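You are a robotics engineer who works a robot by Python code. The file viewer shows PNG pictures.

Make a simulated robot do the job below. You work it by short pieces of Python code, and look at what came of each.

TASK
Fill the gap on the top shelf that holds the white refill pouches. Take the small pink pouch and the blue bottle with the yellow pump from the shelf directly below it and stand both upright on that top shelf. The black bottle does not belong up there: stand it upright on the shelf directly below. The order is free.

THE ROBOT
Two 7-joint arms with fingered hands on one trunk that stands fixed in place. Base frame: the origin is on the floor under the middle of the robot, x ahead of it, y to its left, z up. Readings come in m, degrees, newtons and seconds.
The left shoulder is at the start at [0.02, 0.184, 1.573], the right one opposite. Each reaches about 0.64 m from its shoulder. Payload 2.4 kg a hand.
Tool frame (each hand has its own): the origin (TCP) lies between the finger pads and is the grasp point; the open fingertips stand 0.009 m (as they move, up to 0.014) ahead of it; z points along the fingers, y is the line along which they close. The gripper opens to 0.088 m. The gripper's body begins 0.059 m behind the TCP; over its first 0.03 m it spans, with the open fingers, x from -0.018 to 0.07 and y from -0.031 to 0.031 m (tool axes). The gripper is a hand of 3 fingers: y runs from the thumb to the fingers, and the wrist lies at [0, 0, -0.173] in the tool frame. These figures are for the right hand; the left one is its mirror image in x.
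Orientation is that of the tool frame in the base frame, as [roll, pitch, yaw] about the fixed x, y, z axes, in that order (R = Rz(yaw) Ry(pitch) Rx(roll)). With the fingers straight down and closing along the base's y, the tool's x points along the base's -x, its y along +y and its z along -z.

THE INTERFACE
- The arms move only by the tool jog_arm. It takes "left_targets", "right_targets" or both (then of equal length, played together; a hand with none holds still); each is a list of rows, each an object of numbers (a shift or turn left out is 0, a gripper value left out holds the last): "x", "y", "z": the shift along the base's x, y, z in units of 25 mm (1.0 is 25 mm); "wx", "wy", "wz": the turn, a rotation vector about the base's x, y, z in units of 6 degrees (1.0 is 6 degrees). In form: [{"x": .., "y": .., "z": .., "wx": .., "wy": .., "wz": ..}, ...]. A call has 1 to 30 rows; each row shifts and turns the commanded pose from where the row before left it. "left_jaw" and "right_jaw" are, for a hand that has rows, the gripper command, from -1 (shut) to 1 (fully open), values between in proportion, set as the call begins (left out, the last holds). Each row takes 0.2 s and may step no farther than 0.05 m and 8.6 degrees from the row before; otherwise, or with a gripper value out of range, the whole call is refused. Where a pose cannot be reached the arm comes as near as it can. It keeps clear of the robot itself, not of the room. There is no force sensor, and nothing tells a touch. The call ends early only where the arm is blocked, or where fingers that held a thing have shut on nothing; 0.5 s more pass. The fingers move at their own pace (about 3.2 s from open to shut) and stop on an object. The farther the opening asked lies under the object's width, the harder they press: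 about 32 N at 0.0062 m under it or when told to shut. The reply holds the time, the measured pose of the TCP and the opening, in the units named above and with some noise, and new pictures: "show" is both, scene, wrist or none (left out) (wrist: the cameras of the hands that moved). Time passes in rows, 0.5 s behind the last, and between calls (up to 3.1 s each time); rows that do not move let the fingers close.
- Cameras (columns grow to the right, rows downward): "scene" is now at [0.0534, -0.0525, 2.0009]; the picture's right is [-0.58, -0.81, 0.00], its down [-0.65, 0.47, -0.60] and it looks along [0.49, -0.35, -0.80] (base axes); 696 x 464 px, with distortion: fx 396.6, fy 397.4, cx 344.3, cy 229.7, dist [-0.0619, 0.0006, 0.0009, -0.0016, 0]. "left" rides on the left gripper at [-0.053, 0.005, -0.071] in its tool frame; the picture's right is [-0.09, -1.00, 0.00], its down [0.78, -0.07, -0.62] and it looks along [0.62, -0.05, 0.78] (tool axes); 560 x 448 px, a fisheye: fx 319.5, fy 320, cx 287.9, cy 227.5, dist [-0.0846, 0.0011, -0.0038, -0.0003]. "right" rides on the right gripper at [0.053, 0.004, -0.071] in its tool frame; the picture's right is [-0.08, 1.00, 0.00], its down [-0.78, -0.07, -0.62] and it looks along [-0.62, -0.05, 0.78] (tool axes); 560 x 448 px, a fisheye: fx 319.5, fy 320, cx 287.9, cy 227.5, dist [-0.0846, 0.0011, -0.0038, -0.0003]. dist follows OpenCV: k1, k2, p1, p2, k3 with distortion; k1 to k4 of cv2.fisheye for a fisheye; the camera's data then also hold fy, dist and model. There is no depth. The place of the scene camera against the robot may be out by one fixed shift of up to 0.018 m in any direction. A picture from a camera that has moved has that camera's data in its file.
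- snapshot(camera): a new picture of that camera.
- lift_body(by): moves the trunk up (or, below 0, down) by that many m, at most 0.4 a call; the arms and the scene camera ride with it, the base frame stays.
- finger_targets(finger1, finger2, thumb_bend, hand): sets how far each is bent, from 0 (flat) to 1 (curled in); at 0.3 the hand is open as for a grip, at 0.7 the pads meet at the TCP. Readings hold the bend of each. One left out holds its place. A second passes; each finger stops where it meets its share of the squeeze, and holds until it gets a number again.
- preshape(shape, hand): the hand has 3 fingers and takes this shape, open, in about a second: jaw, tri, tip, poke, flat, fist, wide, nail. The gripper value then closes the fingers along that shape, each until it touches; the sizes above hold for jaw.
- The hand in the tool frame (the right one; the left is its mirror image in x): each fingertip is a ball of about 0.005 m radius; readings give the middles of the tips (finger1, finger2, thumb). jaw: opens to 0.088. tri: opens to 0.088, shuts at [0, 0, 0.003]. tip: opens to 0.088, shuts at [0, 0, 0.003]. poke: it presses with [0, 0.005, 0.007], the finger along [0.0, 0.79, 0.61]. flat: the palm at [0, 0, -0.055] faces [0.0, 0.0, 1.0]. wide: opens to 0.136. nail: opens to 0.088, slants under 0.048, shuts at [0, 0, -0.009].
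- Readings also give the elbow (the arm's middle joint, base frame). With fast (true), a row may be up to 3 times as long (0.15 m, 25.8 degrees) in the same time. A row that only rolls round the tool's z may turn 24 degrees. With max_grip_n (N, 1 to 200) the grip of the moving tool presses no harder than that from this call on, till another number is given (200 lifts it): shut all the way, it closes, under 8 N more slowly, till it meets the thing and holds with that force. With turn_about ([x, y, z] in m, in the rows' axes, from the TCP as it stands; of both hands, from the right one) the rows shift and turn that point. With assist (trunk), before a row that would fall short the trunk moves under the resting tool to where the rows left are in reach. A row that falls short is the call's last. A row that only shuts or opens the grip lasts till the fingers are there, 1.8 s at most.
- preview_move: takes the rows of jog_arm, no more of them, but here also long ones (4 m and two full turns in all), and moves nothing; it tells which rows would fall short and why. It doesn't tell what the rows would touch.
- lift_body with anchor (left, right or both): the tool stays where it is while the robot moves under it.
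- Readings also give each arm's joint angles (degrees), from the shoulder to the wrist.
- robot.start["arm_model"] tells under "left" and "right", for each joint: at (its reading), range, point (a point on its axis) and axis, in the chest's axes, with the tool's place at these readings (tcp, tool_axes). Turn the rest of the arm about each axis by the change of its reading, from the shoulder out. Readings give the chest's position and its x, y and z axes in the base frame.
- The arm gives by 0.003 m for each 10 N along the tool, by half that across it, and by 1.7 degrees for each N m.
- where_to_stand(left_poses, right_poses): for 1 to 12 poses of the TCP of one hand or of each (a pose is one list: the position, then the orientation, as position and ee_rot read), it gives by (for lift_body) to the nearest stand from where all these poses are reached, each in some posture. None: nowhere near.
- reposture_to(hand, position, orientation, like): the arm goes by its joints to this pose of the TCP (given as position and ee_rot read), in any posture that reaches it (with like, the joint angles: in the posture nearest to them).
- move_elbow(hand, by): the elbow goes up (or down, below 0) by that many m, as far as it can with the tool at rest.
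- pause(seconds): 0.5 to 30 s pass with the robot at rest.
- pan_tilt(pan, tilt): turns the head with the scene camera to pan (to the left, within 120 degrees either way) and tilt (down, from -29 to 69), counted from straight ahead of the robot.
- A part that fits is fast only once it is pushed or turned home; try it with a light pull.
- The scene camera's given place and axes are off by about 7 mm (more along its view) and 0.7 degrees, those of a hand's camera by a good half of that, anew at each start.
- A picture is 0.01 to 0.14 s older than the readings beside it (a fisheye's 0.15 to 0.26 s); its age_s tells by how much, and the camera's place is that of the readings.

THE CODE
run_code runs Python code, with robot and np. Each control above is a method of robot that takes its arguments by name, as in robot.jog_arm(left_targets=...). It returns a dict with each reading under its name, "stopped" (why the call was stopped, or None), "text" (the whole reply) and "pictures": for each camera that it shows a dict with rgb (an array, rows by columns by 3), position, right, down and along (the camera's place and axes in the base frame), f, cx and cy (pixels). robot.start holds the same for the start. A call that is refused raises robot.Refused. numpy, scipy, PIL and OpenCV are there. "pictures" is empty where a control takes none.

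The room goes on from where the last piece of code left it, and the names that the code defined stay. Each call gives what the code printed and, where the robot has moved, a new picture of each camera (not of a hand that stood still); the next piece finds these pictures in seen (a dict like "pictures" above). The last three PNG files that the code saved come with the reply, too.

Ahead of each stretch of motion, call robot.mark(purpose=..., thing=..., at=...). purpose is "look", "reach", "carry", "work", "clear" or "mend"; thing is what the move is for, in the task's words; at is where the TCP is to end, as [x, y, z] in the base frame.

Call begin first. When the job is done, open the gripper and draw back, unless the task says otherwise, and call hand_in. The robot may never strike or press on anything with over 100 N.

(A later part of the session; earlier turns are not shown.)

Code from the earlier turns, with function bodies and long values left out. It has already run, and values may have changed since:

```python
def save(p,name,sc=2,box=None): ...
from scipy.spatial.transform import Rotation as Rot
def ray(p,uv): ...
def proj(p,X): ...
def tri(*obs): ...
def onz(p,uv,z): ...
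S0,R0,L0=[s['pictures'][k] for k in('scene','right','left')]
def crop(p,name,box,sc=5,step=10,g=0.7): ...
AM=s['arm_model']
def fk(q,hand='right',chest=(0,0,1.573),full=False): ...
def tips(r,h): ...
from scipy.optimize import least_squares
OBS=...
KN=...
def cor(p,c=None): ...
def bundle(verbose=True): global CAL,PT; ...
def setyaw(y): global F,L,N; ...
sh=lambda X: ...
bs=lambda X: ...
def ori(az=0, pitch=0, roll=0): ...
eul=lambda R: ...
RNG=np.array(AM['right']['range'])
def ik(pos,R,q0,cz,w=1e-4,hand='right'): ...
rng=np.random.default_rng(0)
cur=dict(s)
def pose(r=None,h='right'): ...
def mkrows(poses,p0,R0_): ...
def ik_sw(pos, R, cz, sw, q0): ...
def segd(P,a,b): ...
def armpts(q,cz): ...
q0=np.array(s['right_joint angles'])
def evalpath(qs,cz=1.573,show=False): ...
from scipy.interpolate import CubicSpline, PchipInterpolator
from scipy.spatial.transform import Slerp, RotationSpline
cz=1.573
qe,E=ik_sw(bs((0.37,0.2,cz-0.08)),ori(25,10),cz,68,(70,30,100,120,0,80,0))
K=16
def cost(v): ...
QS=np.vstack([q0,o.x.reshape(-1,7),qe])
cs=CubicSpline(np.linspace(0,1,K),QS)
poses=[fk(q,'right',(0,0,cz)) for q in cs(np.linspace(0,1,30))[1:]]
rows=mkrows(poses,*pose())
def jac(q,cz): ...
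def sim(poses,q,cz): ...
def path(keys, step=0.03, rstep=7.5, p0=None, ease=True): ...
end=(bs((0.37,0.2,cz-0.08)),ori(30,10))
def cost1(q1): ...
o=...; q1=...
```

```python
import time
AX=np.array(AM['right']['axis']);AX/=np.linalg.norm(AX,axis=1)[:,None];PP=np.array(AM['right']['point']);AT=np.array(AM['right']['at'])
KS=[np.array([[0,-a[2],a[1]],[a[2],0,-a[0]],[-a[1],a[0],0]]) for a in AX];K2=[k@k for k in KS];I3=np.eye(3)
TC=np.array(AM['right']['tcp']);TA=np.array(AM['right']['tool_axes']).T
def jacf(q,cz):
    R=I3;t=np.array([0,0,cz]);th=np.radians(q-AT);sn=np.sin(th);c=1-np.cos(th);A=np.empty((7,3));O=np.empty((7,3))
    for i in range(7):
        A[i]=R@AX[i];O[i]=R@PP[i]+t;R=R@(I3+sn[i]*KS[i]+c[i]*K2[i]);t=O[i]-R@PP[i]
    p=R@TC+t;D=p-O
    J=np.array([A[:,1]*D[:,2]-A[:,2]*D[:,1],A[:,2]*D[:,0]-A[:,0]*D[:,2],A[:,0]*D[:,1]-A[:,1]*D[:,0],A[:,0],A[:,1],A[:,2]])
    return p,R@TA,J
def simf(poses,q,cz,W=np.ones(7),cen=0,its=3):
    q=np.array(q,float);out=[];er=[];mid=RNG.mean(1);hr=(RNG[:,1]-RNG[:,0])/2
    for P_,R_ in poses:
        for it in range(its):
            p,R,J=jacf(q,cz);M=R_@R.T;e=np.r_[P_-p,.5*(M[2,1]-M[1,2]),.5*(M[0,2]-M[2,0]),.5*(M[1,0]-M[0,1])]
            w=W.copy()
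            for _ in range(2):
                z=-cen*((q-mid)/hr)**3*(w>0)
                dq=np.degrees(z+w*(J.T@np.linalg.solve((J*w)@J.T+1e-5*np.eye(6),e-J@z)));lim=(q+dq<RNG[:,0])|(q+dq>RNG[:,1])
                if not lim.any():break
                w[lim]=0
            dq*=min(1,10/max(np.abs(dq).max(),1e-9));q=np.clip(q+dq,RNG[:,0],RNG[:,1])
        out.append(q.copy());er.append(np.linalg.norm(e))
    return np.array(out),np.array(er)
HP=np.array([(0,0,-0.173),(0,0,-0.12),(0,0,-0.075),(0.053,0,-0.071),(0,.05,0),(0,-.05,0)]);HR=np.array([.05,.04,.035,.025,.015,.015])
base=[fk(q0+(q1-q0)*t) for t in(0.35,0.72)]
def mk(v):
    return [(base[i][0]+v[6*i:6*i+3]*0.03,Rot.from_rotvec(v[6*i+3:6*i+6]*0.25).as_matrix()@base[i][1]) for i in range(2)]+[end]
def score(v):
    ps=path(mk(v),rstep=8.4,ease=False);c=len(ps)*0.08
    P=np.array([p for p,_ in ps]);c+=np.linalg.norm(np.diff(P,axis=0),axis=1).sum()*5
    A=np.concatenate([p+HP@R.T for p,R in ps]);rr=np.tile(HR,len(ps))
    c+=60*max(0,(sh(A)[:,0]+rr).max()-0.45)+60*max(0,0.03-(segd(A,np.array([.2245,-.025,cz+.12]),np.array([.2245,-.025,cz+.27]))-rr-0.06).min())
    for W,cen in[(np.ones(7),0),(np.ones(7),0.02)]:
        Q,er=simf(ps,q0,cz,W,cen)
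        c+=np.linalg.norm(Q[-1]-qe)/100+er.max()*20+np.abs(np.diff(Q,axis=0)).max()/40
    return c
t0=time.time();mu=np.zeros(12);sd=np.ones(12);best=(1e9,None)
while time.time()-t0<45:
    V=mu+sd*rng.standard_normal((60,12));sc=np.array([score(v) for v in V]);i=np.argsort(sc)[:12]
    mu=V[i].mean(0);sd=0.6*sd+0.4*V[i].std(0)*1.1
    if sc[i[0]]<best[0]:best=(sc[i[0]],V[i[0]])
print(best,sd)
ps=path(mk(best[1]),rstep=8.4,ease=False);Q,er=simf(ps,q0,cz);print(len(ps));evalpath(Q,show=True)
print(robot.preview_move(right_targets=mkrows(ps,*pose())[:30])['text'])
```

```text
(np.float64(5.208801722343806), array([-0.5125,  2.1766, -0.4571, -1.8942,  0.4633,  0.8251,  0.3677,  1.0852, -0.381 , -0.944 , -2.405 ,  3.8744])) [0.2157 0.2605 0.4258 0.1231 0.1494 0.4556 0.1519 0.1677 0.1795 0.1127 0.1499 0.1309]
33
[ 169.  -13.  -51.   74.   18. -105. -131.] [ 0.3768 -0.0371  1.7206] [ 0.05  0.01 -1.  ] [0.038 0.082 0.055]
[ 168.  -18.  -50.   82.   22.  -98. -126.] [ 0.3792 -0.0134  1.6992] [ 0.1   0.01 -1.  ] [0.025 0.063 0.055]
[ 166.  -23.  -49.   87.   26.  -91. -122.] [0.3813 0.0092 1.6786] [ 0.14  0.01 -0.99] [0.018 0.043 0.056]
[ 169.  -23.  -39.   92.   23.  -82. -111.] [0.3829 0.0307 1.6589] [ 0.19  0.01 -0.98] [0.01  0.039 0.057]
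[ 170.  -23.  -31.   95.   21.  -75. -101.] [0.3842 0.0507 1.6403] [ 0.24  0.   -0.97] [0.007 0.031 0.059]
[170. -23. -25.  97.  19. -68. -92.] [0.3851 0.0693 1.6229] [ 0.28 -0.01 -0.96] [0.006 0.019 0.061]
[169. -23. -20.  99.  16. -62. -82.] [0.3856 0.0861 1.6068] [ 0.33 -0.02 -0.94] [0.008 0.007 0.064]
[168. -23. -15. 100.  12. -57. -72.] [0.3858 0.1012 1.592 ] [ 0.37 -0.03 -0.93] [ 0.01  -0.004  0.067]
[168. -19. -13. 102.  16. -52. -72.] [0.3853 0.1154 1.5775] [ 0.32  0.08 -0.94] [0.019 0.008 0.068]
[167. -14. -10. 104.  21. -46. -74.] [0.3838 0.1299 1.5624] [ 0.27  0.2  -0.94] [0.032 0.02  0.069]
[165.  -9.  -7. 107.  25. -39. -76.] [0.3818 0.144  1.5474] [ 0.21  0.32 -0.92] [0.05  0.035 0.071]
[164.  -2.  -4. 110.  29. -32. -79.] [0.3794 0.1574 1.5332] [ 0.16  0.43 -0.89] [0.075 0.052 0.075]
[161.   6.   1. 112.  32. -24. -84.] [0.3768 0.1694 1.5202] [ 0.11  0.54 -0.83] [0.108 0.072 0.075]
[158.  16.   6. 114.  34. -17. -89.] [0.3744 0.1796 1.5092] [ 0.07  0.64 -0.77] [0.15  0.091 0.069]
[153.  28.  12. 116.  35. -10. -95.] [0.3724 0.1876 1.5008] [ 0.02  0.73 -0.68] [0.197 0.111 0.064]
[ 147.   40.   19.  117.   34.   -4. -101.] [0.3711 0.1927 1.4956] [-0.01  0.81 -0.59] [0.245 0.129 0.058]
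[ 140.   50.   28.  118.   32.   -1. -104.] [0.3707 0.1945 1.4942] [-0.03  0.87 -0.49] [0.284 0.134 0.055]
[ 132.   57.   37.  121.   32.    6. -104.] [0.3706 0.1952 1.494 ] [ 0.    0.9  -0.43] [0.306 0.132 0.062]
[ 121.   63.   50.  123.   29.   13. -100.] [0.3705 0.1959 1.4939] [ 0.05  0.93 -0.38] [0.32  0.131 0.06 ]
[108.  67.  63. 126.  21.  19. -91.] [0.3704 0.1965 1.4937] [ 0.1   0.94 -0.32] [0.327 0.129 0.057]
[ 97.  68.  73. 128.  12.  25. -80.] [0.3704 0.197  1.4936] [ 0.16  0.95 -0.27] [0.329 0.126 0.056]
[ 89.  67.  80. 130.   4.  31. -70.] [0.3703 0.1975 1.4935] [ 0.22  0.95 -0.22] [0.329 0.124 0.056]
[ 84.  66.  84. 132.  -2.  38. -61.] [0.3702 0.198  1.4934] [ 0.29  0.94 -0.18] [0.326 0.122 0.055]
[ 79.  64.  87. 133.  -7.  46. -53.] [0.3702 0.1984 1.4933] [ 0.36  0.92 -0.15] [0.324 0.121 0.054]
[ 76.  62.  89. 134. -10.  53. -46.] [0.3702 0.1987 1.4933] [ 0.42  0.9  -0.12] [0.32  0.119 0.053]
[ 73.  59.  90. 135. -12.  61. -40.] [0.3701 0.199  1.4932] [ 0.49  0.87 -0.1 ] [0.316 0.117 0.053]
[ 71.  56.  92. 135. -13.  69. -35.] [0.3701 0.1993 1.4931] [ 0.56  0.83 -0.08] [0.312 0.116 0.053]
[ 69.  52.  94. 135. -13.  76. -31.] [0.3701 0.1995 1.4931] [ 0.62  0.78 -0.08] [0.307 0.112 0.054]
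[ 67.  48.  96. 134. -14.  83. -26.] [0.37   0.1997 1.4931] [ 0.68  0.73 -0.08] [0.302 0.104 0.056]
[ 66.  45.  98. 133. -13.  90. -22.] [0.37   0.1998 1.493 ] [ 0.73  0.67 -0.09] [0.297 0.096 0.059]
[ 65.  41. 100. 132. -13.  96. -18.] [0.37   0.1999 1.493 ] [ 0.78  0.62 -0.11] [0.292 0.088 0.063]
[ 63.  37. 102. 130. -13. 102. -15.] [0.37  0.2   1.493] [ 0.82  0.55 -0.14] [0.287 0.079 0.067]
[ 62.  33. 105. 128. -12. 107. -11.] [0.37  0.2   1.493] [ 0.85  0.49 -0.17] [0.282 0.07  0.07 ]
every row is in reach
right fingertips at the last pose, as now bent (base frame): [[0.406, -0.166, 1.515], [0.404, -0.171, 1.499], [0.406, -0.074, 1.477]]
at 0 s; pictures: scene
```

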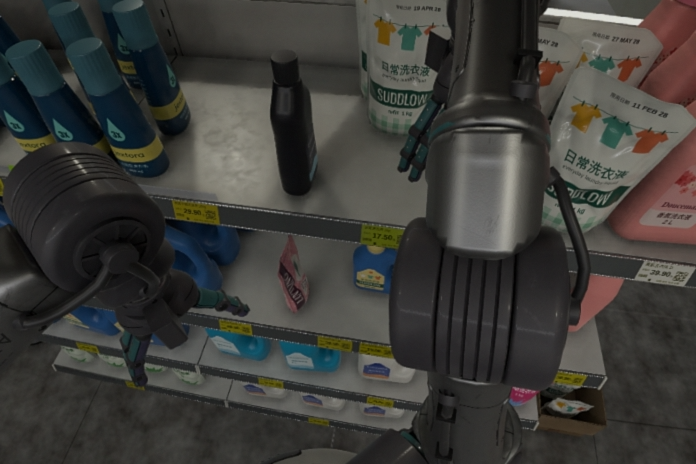

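```python
end=(bs((0.37,0.19,cz-0.08)),ori(33,10))
def spath(keys,n=30):
    keys=[pose()]+list(keys);P=np.array([k[0] for k in keys]);Rs=Rot.from_matrix([k[1] for k in keys])
    t=np.r_[0,np.cumsum((Rs[1:]*Rs[:-1].inv()).magnitude())];fr=RotationSpline(t,Rs);fp=PchipInterpolator(t,sh(P))
    u=np.linspace(0,t[-1],100);r=fr(u);a=np.r_[0,np.cumsum((r[1:]*r[:-1].inv()).magnitude())]
    u=np.interp(np.linspace(0,a[-1],n+1)[1:],a,u)
    return list(zip(bs(fp(u)),fr(u).as_matrix())),np.degrees(a[-1])
def score(v):
    ps,ang=spath(mk(v));c=ang*0.01+max(0,ang-250)*0.1
    P=np.array([p for p,_ in ps]);c+=np.linalg.norm(np.diff(P,axis=0),axis=1).sum()*5
    for W,cen in[(np.ones(7),0.02),(np.ones(7),0)]:
        Q,er=simf(ps,q0,cz,W,cen)
        c+=np.linalg.norm(Q[-1]-qe)/100+er.max()*20+np.abs(np.diff(Q,axis=0)).max()/40
    e=evalpath(Q[1::2])[0]
    return c+60*np.maximum(0.035-e,0).sum()
t0=time.time();mu=best[1].copy();sd=np.ones(12)*.5;b2=(1e9,None)
while time.time()-t0<45:
    V=mu+sd*rng.standard_normal((50,12));sc=np.array([score(v) for v in V]);i=np.argsort(sc)[:10]
    mu=V[i].mean(0);sd=0.6*sd+0.4*V[i].std(0)*1.1
    if sc[i[0]]<b2[0]:b2=(sc[i[0]],V[i[0]])
ps0,ang=spath(mk(b2[1]));Q,er=simf(ps0,q0,cz);print(b2[0],ang);evalpath(Q,show=True)
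print(robot.preview_move(right_targets=mkrows(ps0,*pose()))['text'])
print(robot.preview_move(right_targets=mkrows(ps0[1::2]+[(bs((0.45,0.205,1.49)),ori(5,10)),(bs((0.53,0.205,1.49)),ori(0,10)),(bs((0.6,0.16,1.49)),ori(0,10)),(bs((0.62,0.0,1.49)),ori(0,10))],*pose()))['text'])
```

```text
6.128899532241178 213.55264485364629
[ 165.  -16.  -49.   77.   22.  -99. -127.] [ 0.3874 -0.0076  1.6993] [ 0.07  0.   -1.  ] [0.037 0.063 0.046]
[ 164.  -18.  -38.   83.   23.  -86. -112.] [0.3993 0.0415 1.6595] [ 0.15  0.   -0.99] [0.034 0.039 0.038]
[162. -20. -30.  87.  22. -75. -99.] [0.4063 0.0777 1.6252] [ 0.21  0.01 -0.98] [0.036 0.022 0.036]
[162. -20. -24.  93.  22. -64. -90.] [0.4062 0.0961 1.5972] [ 0.26  0.04 -0.97] [0.034 0.017 0.041]
[162. -20. -22.  99.  28. -55. -87.] [0.4049 0.1106 1.5712] [ 0.27  0.12 -0.96] [0.035 0.014 0.045]
[162. -18. -19. 104.  33. -47. -88.] [0.4033 0.1211 1.5502] [ 0.25  0.22 -0.94] [0.041 0.021 0.049]
[162. -13. -16. 109.  39. -39. -90.] [0.4015 0.1289 1.5336] [ 0.23  0.32 -0.92] [0.051 0.035 0.052]
[162.  -6. -12. 113.  44. -32. -95.] [0.3998 0.1349 1.5203] [ 0.21  0.42 -0.88] [0.07  0.055 0.056]
[ 161.    3.   -8.  116.   48.  -24. -100.] [0.398  0.1399 1.5097] [ 0.18  0.52 -0.84] [0.098 0.08  0.059]
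[ 161.   14.   -4.  119.   52.  -16. -107.] [0.3964 0.1441 1.5015] [ 0.16  0.61 -0.78] [0.137 0.106 0.06 ]
[ 159.   27.    2.  121.   55.   -8. -114.] [0.3948 0.1477 1.4957] [ 0.14  0.69 -0.71] [0.185 0.126 0.06 ]
[ 157.   40.    8.  123.   54.   -0. -119.] [0.3934 0.151  1.4925] [ 0.12  0.76 -0.64] [0.235 0.141 0.06 ]
[ 152.   53.   16.  125.   52.    6. -120.] [0.3921 0.1542 1.492 ] [ 0.11  0.82 -0.56] [0.28  0.144 0.06 ]
[ 144.   64.   27.  126.   46.   12. -119.] [0.3908 0.1574 1.492 ] [ 0.12  0.87 -0.47] [0.309 0.144 0.062]
[ 130.   71.   41.  127.   36.   15. -111.] [0.3895 0.1606 1.492 ] [ 0.13  0.91 -0.39] [0.325 0.144 0.066]
[114.  75.  56. 129.  22.  18. -97.] [0.3881 0.1638 1.492 ] [ 0.16  0.93 -0.32] [0.333 0.143 0.064]
[101.  75.  68. 130.   7.  22. -81.] [0.3867 0.167  1.492 ] [ 0.2   0.95 -0.25] [0.337 0.141 0.061]
[ 92.  75.  75. 132.  -4.  27. -67.] [0.3854 0.17   1.492 ] [ 0.24  0.95 -0.2 ] [0.339 0.138 0.059]
[ 86.  73.  79. 133. -11.  33. -57.] [0.384  0.1729 1.492 ] [ 0.3   0.94 -0.15] [0.339 0.135 0.057]
[ 83.  71.  81. 134. -14.  40. -50.] [0.3826 0.1757 1.492 ] [ 0.35  0.93 -0.12] [0.336 0.132 0.055]
[ 80.  69.  82. 135. -16.  47. -44.] [0.3813 0.1782 1.4921] [ 0.41  0.91 -0.09] [0.331 0.129 0.054]
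[ 78.  66.  84. 136. -16.  55. -39.] [0.3799 0.1805 1.4921] [ 0.47  0.88 -0.08] [0.326 0.126 0.053]
[ 76.  63.  85. 137. -16.  62. -34.] [0.3786 0.1826 1.4922] [ 0.52  0.85 -0.08] [0.32  0.123 0.052]
[ 75.  59.  87. 137. -14.  69. -30.] [0.3773 0.1845 1.4923] [ 0.58  0.81 -0.08] [0.314 0.12  0.053]
[ 74.  56.  89. 137. -13.  76. -26.] [0.3761 0.1861 1.4923] [ 0.63  0.77 -0.09] [0.308 0.117 0.052]
[ 72.  52.  91. 137. -12.  83. -22.] [0.3748 0.1875 1.4924] [ 0.68  0.73 -0.1 ] [0.302 0.108 0.052]
[ 71.  49.  93. 136. -10.  89. -18.] [0.3736 0.1886 1.4925] [ 0.72  0.68 -0.12] [0.296 0.099 0.053]
[ 70.  45.  95. 135.  -9.  95. -14.] [0.3724 0.1893 1.4927] [ 0.76  0.64 -0.13] [0.29  0.091 0.055]
[ 69.  42.  97. 134.  -8. 100. -10.] [0.3712 0.1898 1.4928] [ 0.8   0.59 -0.15] [0.285 0.083 0.059]
[ 67.  39.  99. 133.  -8. 105.  -6.] [0.37  0.19  1.493] [ 0.83  0.54 -0.17] [0.28  0.075 0.062]
every row is in reach
right fingertips at the last pose, as now bent (base frame): [[0.39, -0.178, 1.5], [0.387, -0.177, 1.484], [0.409, -0.081, 1.492]]
every row is in reach
right fingertips at the last pose, as now bent (base frame): [[0.405, -0.478, 1.497], [0.403, -0.476, 1.481], [0.473, -0.407, 1.489]]
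at 0 s; pictures: scene
```

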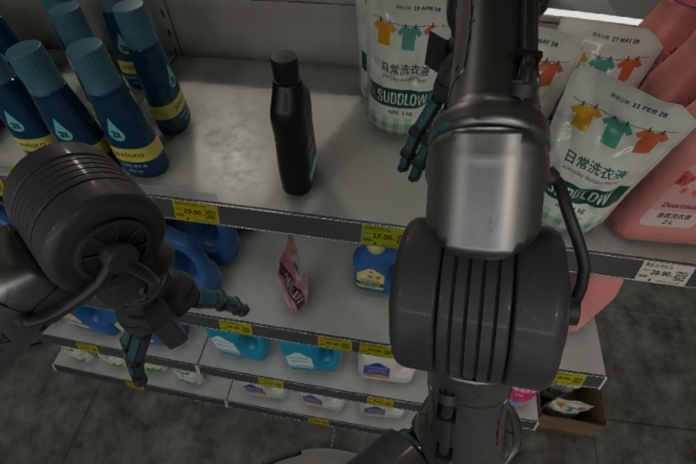

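```python
def resample(ps,step=0.035,rstep=8.3,p0=None,n=None):
    ks=[pose() if p0 is None else p0]+ps;P=np.array([k[0] for k in ks]);Rs=Rot.from_matrix([k[1] for k in ks])
    d=np.maximum(np.linalg.norm(np.diff(P,axis=0),axis=1)/step,np.degrees((Rs[1:]*Rs[:-1].inv()).magnitude())/rstep)
    t=np.r_[0,np.cumsum(d+1e-6)];n=n or int(np.ceil(t[-1]));u=np.linspace(0,t[-1],n+1)[1:]
    return list(zip(np.array([np.interp(u,t,P[:,i]) for i in range(3)]).T,Slerp(t,Rs)(np.minimum(u,t[-1])).as_matrix()))
ps1=resample(spath(mk(b2[1]),120)[0],0.038,8.3,n=30)
rows=mkrows(ps1,*pose())
print(max(25*np.linalg.norm([r['x'],r['y'],r['z']]) for r in rows),max(6*np.linalg.norm([r['wx'],r['wy'],r['wz']]) for r in rows))
def upd(r):
    cur.update({k:v for k,v in r.items() if k!='pictures'})
    p,R=pose();z=sh(R[:,2])
    print('stopped',r['stopped'],'| t',cur['clock'],'shelf pos',sh(p),'az %.1f pitch %.1f roll %.1f'%(np.degrees(np.arctan2(z[1],z[0])),-np.degrees(np.arcsin(z[2])),-np.degrees(np.arcsin(R[2,1]))),'w',cur['right_width'],'q',cur['right_joint angles'],'elbow',sh(cur['right_elbow']),'chest',cur['chest position'])
pv=robot.preview_move(right_targets=rows)['text'];print(pv)
if pv.startswith('every'):
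    robot.mark(purpose='reach',thing='small pink pouch',at=[float(x) for x in bs((0.53,0.205,1.14))])
    r=robot.jog_arm(right_targets=rows);upd(r);print(r['text'])
```

```text
35.54579303847697 7.763923954835425
every row is in reach
right fingertips at the last pose, as now bent (base frame): [[0.39, -0.178, 1.5], [0.387, -0.177, 1.484], [0.409, -0.08, 1.492]]
stopped None | t 6.5 shelf pos [0.3689 0.1902 1.4934] az 32.9 pitch 10.0 roll 0.2 w 0.0879 q [68.9, 38.4, 98.1, 132.7, -7.3, 105.7, -4.6] elbow [ 0.37   -0.0682  1.4989] chest [0.0001, 0.0005, 1.5725]
clock: 6.5
left_position: [0.225, -0.025, 1.6675]
left_ee_rot: [180.0, 0.1, 179.9]
left_width: 0.0875
left_shape: jaw
left_bend: [0.3, 0.3, 0.3]
left_fingertips: [[-0.0076, 0.0486, 0.0032], [0.0076, 0.0493, 0.0031], [0.0004, -0.0504, 0.0028]]
left_joint angles: [142.6, 4.3, 90.2, 75.1, 141.0, 105.2, -11.7]
left_elbow: [0.1632, 0.1758, 1.7645]
right_position: [0.3947, -0.1284, 1.4934]
right_ee_rot: [-179.0, -80.0, -13.4]
right_width: 0.0879
right_shape: jaw
right_bend: [0.3, 0.3, 0.3]
right_fingertips: [[0.008, 0.0495, 0.0049], [-0.008, 0.0488, 0.0043], [-0.0001, -0.05, 0.0033]]
right_joint angles: [68.9, 38.4, 98.1, 132.7, -7.3, 105.7, -4.6]
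right_elbow: [0.2118, -0.311, 1.4989]
right joints allow a turn about the tool's z of: [220.0, -250.0]
trunk travel left (down, up): [-0.786, 0.044]
chest position: [0.0001, 0.0005, 1.5725]
chest axes: [[1.0, 0.0, -0.0003], [0.0, 1.0, 0.0], [0.0003, 0.0, 1.0]]
head pan, tilt: [-35.7, 53.0]
at 6 s; pictures: scene, right
```

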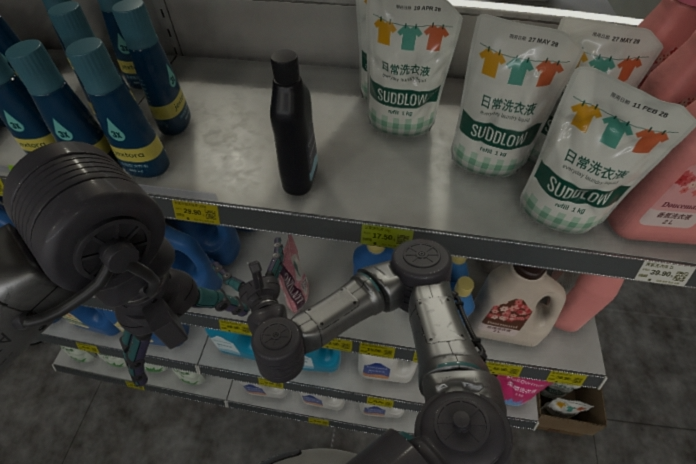

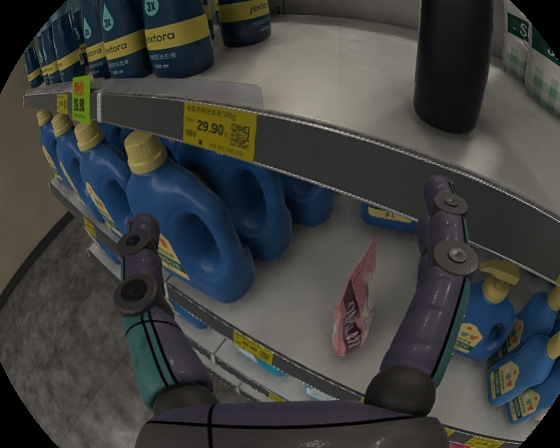

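```python
def snap(cam):
    r=robot.snapshot(camera=cam);p=r['pictures'][cam];p['cam']=cam;return p
S1=snap('scene');R1=snap('right');c1=dict(cur)
r=robot.lift_body(by=-0.34);upd(r)
S2=snap('scene');R2=snap('right');c2=dict(cur)
save(R1,'a.png',2.5);save(S2,'b.png',2);save(R2,'c.png',2.5)
```

```text
stopped None | t 11.1 shelf pos [0.3704 0.1905 1.1528] az 32.8 pitch 10.0 roll 0.0 w 0.0879 q [67.7, 38.2, 99.0, 132.6, -8.1, 105.5, -5.5] elbow [ 0.3694 -0.0705  1.1595] chest [-0.0002, 0.0002, 1.2328]
at 11 s; pictures: scene, right, left, a.png, b.png, c.png
```

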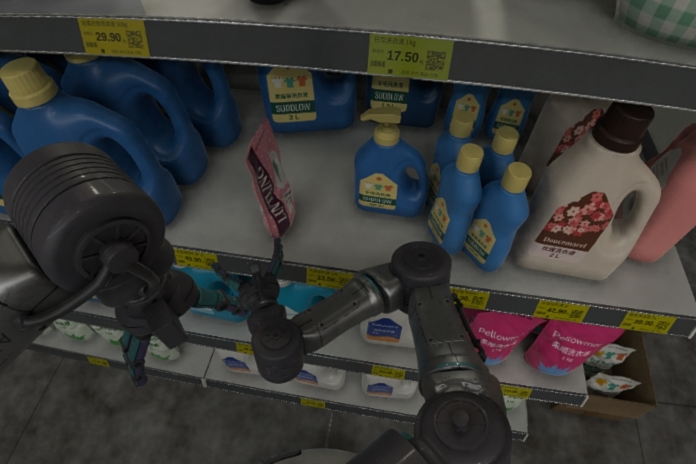

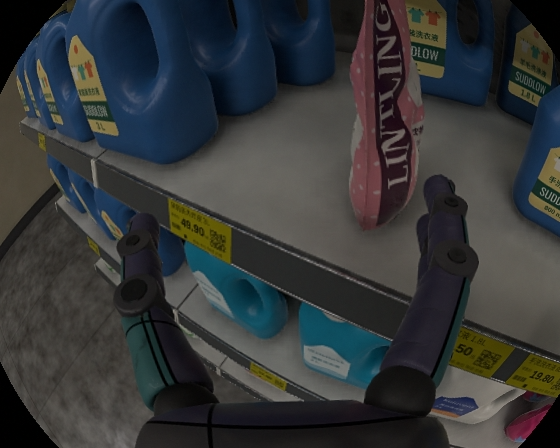

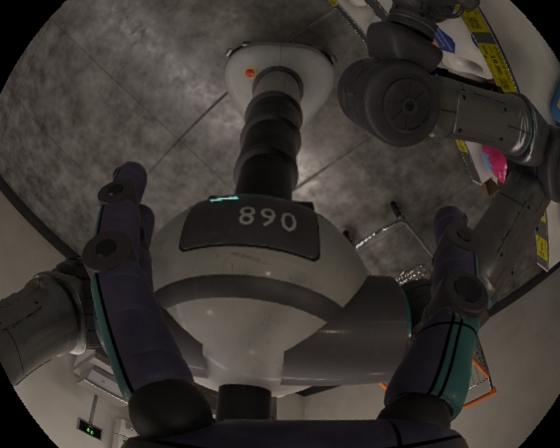

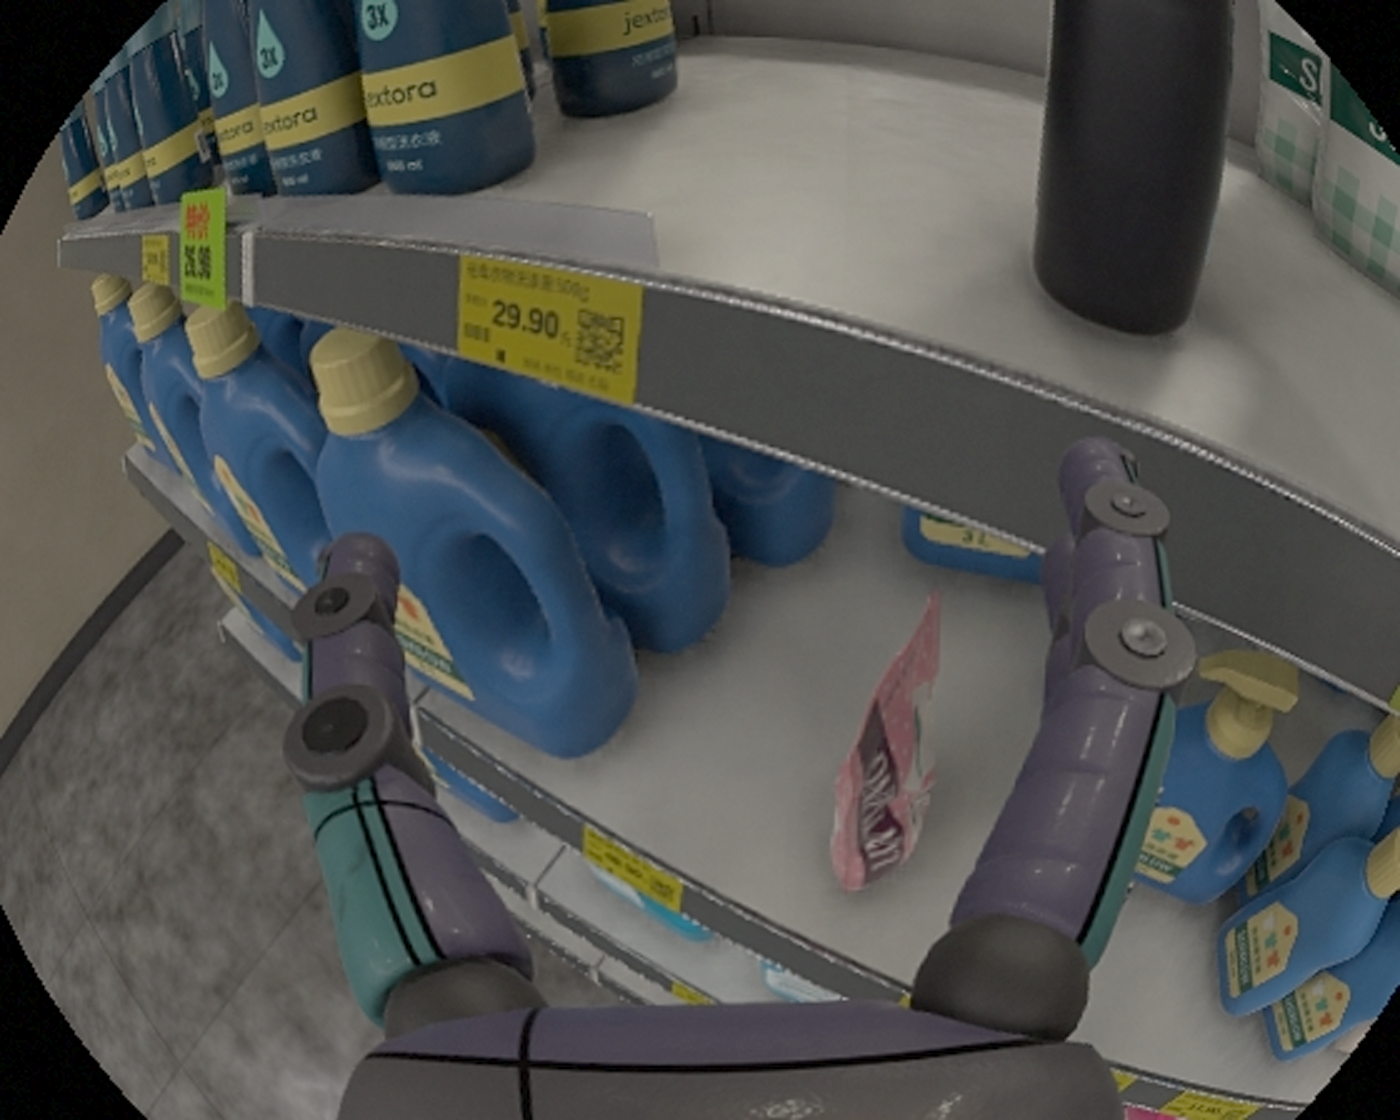

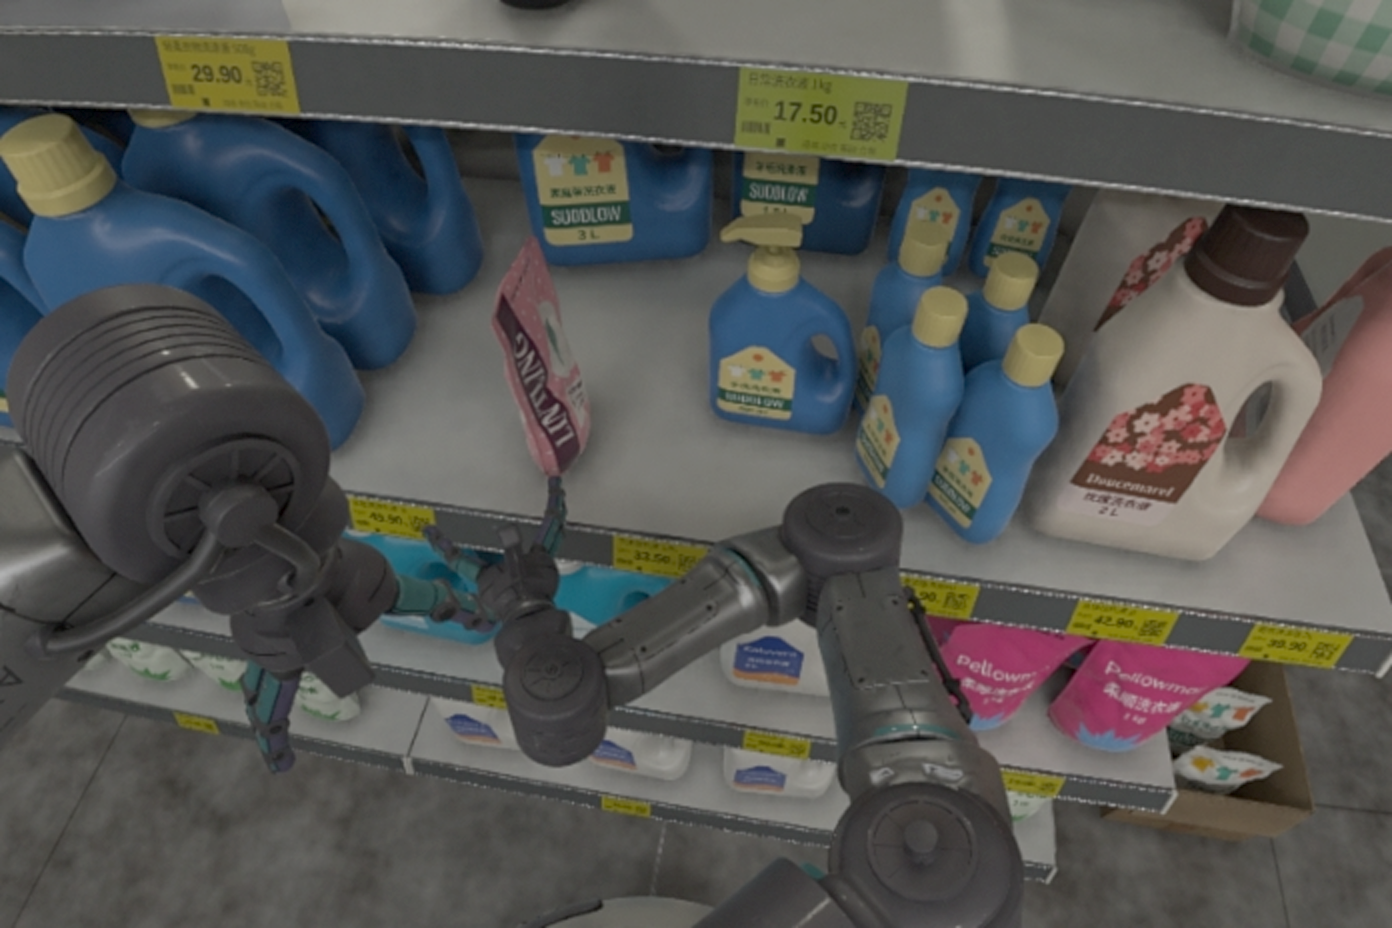

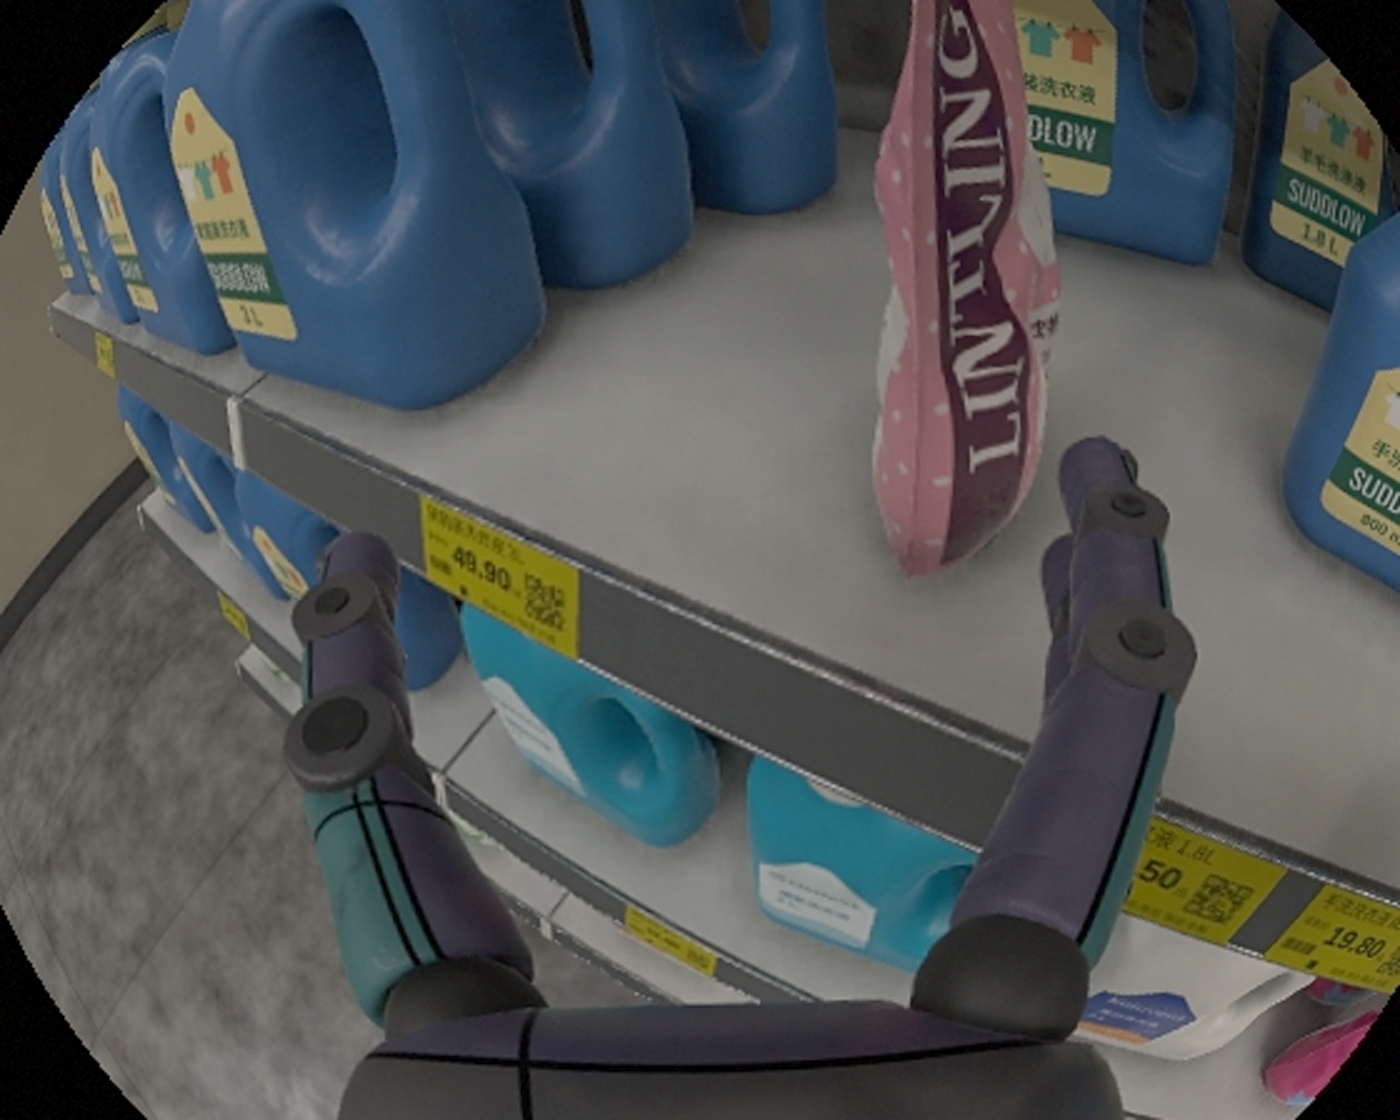

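```python
crop(S2,'a.png',(200,90,480,290),5)
crop(R1,'b.png',(320,220,560,430),6)
crop(S1,'c.png',(200,220,320,330),8)
```

```text
at 11 s; pictures: a.png, b.png, c.png
```

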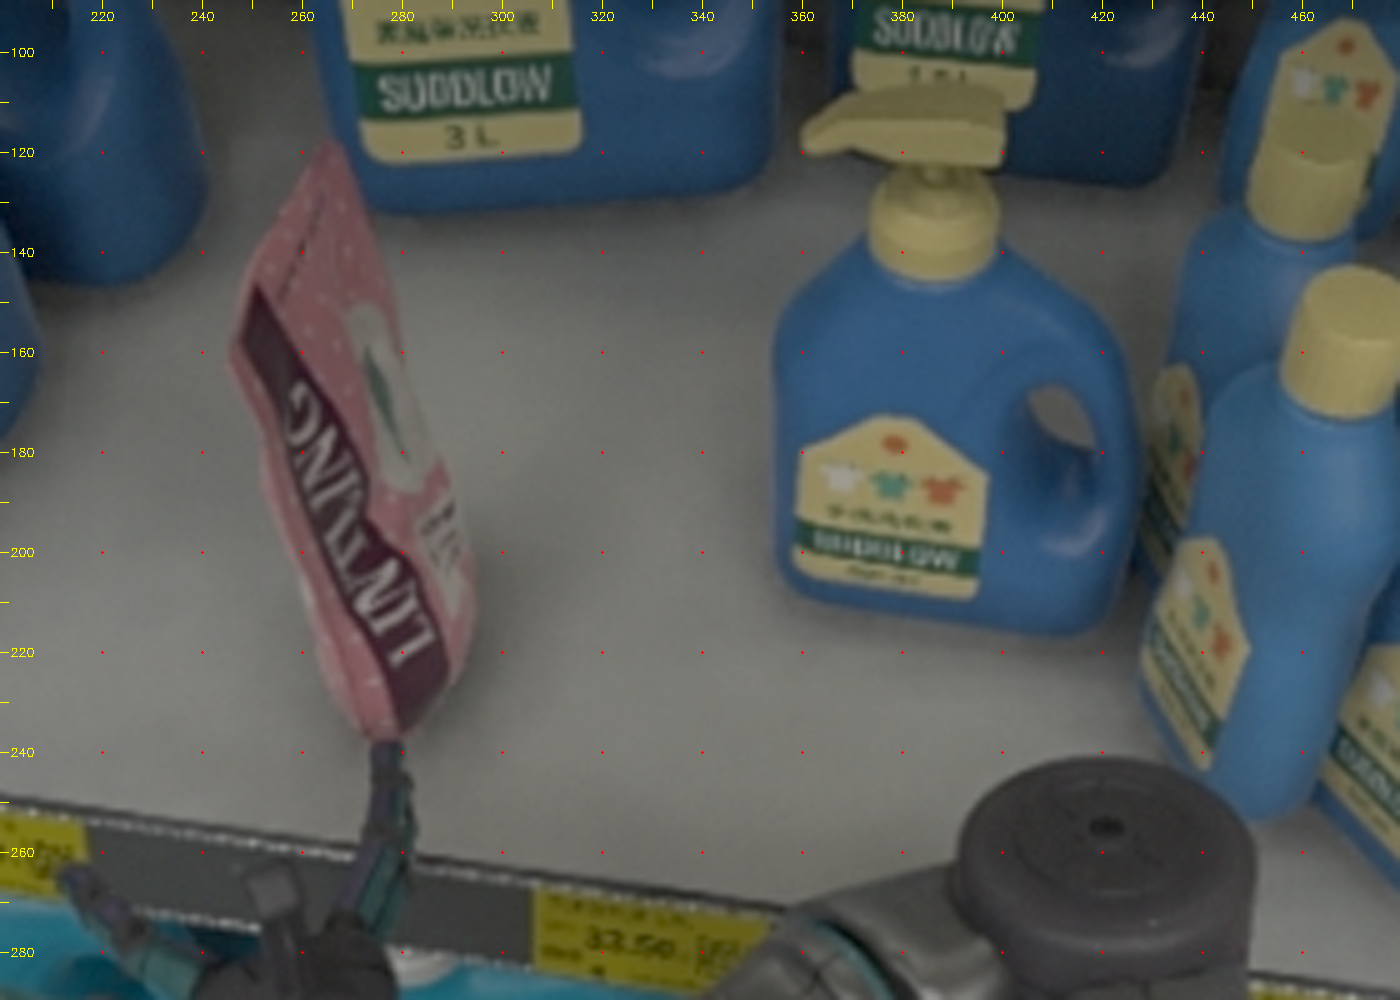

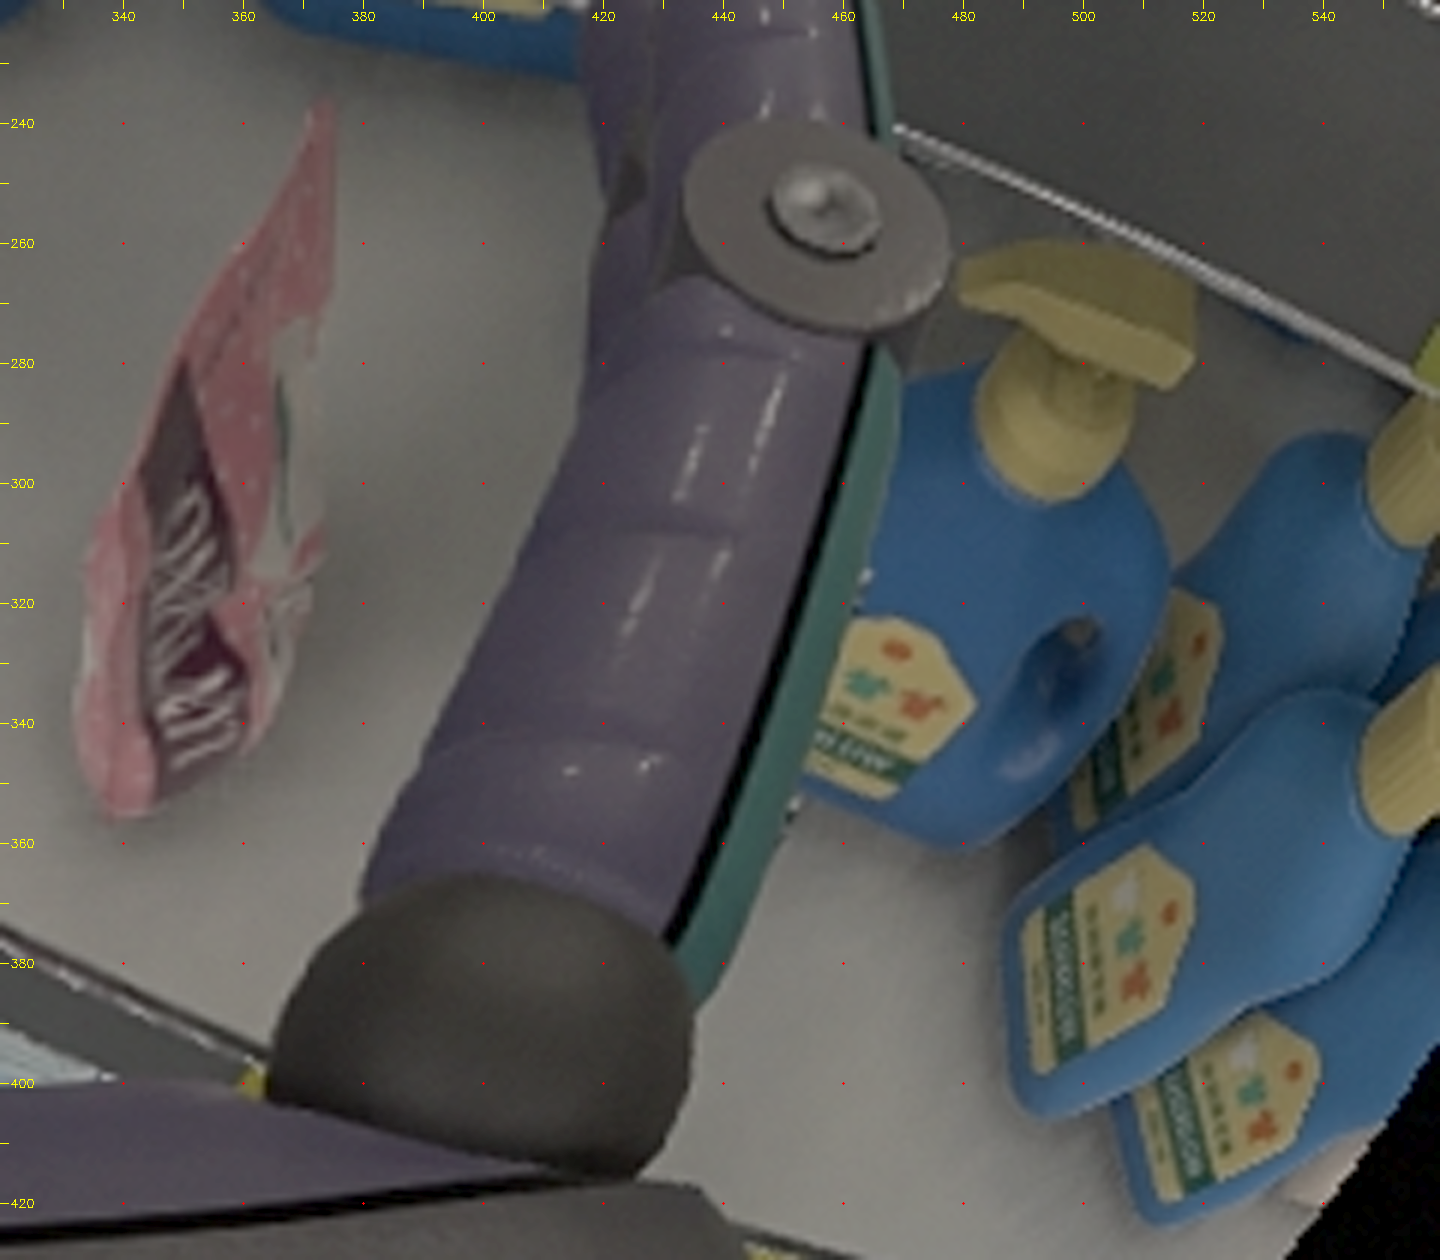

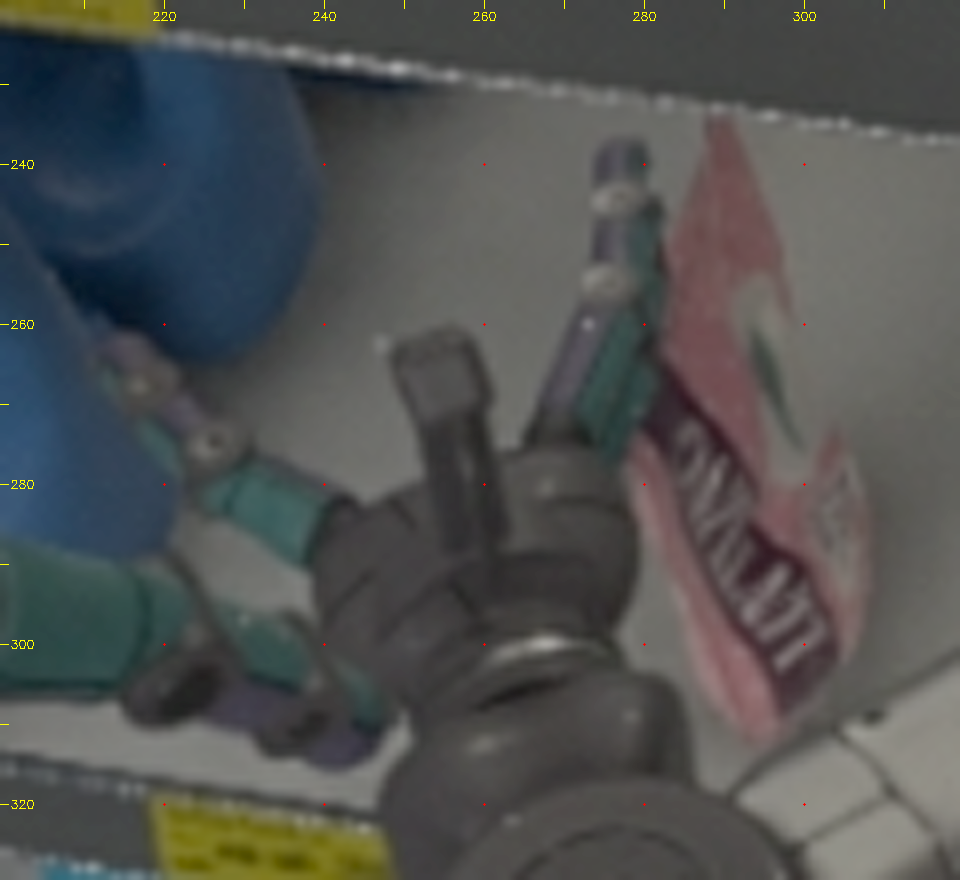

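```python
u2=lambda x,y:(x/2-.25,y/2-.25)
u25=lambda x,y:(x/2.5-.3,y/2.5-.3)
KN+= [(S1,tips(c1,'right')[0],(277,239.5)),(S1,tips(c1,'right')[2],(215,264)),(S2,tips(c2,'right')[0],(277,240.5)),(S2,tips(c2,'right')[2],(215,265))]
OBS['tag17 TL']+=[(S2,u2(740,67))];OBS['tag17 BL']+=[(S2,u2(736,147))];OBS['tag17 BR']+=[(S2,u2(895,161))]
OBS['tag29 TR']+=[(S2,u2(288,41)),(R1,u25(643,286))];OBS['tag29 BR']+=[(S2,u2(299,115)),(R1,u25(633,403))]
OBS['tag29 TL']=[(S0,(172,201)),(S2,u2(156,36)),(R1,u25(461,256))]
OBS['lt1 TR']+=[(S2,u2(433,510)),(R2,u25(577,570)),(R1,u25(683,881))]
OBS['lt1 TL']+=[(R2,u25(420,494)),(R1,u25(583,824))]
OBS['lt2 TL']+=[(S2,(306,267))];OBS['lt2 TR']+=[(R2,u25(1286,868))];OBS['lt3 TL']+=[(R2,u25(1326,886))]
OBS['pouch bot near']+=[(R2,u25(912,574)),(R1,(338,356))]
OBS['pouch top near']+=[(S2,(246,159))]
OBS['pouch top far']=[(S2,(265,118)),(R1,(373.5,236))]
OBS['pouch band top']=[(S2,(251,146.5)),(R1,(350.5,279.5)),(R0,(341,186.5))]
OBS['pouch L']=[(S2,(286,218)),(R2,u25(1017,464)),(R1,(358,342.5)),(S1,(302.5,301.5))]
OBS['pouch leaf top']=[(S2,(272.5,158)),(R1,(366,281)),(S1,(293.5,260))]
OBS['blue label BR']+=[(S2,(394.5,209)),(R1,(467.5,352.5))]
OBS['blue dot']=[(S2,(378.5,178.3)),(R1,(469,328)),(S0,(370.5,271.5)),(L0,(476,6.5))]
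OBS['blue label BL']=[(S2,(358.5,204.5)),(R2,u25(1322,497)),(S0,(356,286.5))]
OBS['pump tip']=[(S2,(360,118)),(R1,(478.5,267))]
OBS['pump back front bot']=[(S2,(399.5,122.5)),(R1,(515,284))]
OBS['pump back front top']=[(S2,(400.5,114.5)),(R1,(518,278.5))]
OBS['collar bottom ctr']=[(S2,(386,137)),(R1,(494,292.5))]
OBS['ncap1']=[(S2,(467,158)),(R1,(556,346)),(L0,(521,76))]
OBS['nlabel1']=[(S2,(442,204)),(R1,(514.5,371.5)),(L0,(488.5,57.5))]
OBS['guard top']=[(R1,u25(652,214)),(S0,(215.5,194))]
bundle()
for k,v in PT.items():print(k,sh(v),tri(*[(cor(p),uv) for p,uv in OBS[k]])[1])
```

```text
cost 39.3109736280889 cal/sig [ 0.7  0.1  0.  -1.4 -1.2  0.1  0.3 -0.6 -1.9 -0.3  1.4 -3.1 -0.4 -0.5  1.2 -0.4 -0.9 -0.3 -1.1 -1.1 -0.2]
tag17 TL [0.4924 0.0326 1.4467] [0.0001, 0.0003, 0.0003]
tag17 BL [0.4795 0.0316 1.4065] [0.0007, 0.0012, 0.0003, 0.0003]
tag17 BR [ 0.4803 -0.0579  1.4075] [0.0007, 0.0005, 0.0005]
tag29 TR [0.4902 0.2986 1.4462] [0.0022, 0.0005, 0.0016, 0.001]
tag29 BR [0.4761 0.2987 1.4079] [0.0013, 0.0013, 0.0011, 0.001]
lt1 TR [0.4408 0.3086 1.0153] [0.0033, 0.0039, 0.0008, 0.0009, 0.0007]
lt1 TL [0.4391 0.3971 1.0174] [0.0011, 0.0014, 0.0009, 0.0012]
lt2 TL [0.4417 0.1277 1.0198] [0.0023, 0.0014, 0.0011]
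lt2 TR [0.4441 0.0386 1.0177] [0.002, 0.0012, 0.0009]
lt3 TL [0.4428 0.0182 1.0184] [0.0026, 0.0008, 0.0022, 0.0008]
lt3 TR [ 0.4458 -0.071   1.0107] [0.002, 0.002]
pouch top near [0.4775 0.2084 1.2486] [0.0038, 0.0034, 0.0005]
pouch bot near [0.4908 0.2024 1.0215] [0.0006, 0.0006, 0.0005, 0.0002]
black label bl [0.5442 0.1328 1.4842] [0.0003, 0.0003]
blue label BR [ 0.5844 -0.0223  1.0501] [0.0023, 0.0021, 0.0036, 0.0015, 0.0013]
tag29 TL [0.4882 0.3859 1.447 ] [0.0012, 0.0006, 0.0005]
pouch top far [0.5958 0.217  1.2323] [0.0006, 0.0006]
pouch band top [0.5141 0.214  1.2399] [0.0003, 0.0007, 0.0006]
pouch L [0.5127 0.1794 1.0645] [0.0023, 0.0006, 0.0026, 0.0042]
pouch leaf top [0.5652 0.2056 1.1686] [0.0005, 0.0006, 0.0007]
blue dot [0.587  0.0154 1.1266] [0.0003, 0.0018, 0.0009, 0.0016]
blue label BL [0.5847 0.0532 1.0523] [0.0016, 0.0044, 0.0028]
pump tip [0.6151 0.0569 1.2361] [0.0005, 0.0005]
pump back front bot [ 0.6112 -0.01    1.2391] [0.0002, 0.0002]
pump back front top [ 0.6125 -0.0093  1.2522] [0.0018, 0.0018]
collar bottom ctr [0.6114 0.0105 1.204 ] [0.0011, 0.0011]
ncap1 [ 0.5436 -0.1192  1.2388] [0.0007, 0.003, 0.0023]
nlabel1 [ 0.5377 -0.1007  1.1341] [0.0005, 0.0006, 0.001]
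guard top [0.4994 0.2985 1.4687] [0.0004, 0.0004]
at 11 s; pictures: none, as the robot has not moved
```

```python
polys=[(S2,[(265,117),(268,120),(277,146),(280,164),(289,182),(295,203),(295,216),(291,226),(280,239),(272,238),(263,222),(258,204),(252,188),(251,174),(245,159),(249,143),(256,133)]),
(R1,[(373,235),(376,238),(375,268),(372,285),(374,311),(368,330),(361,345),(345,355),(337,357),(332,340),(333,312),(341,298),(349,278),(357,263),(364,255)]),
(R2,[u25(*x) for x in[(912,577),(885,545),(872,470),(878,360),(890,280),(875,190),(905,70),(912,0),(905,-900),(1100,-900),(1015,0),(1030,140),(1052,210),(1062,310),(1047,380),(1045,450),(1020,520),(960,562)]]),
(R0,[(333,136),(340,150),(353,172),(351,179),(335,194),(310,225),(280,200),(295,170),(306,158),(310,148),(320,138)])]
from matplotlib.path import Path as MP
```

```text
Traceback (most recent call last):
  File "code19", line 6, in <module>
    from matplotlib.path import Path as MP
ModuleNotFoundError: No module named 'matplotlib'
at 11 s; pictures: none, as the robot has not moved
```

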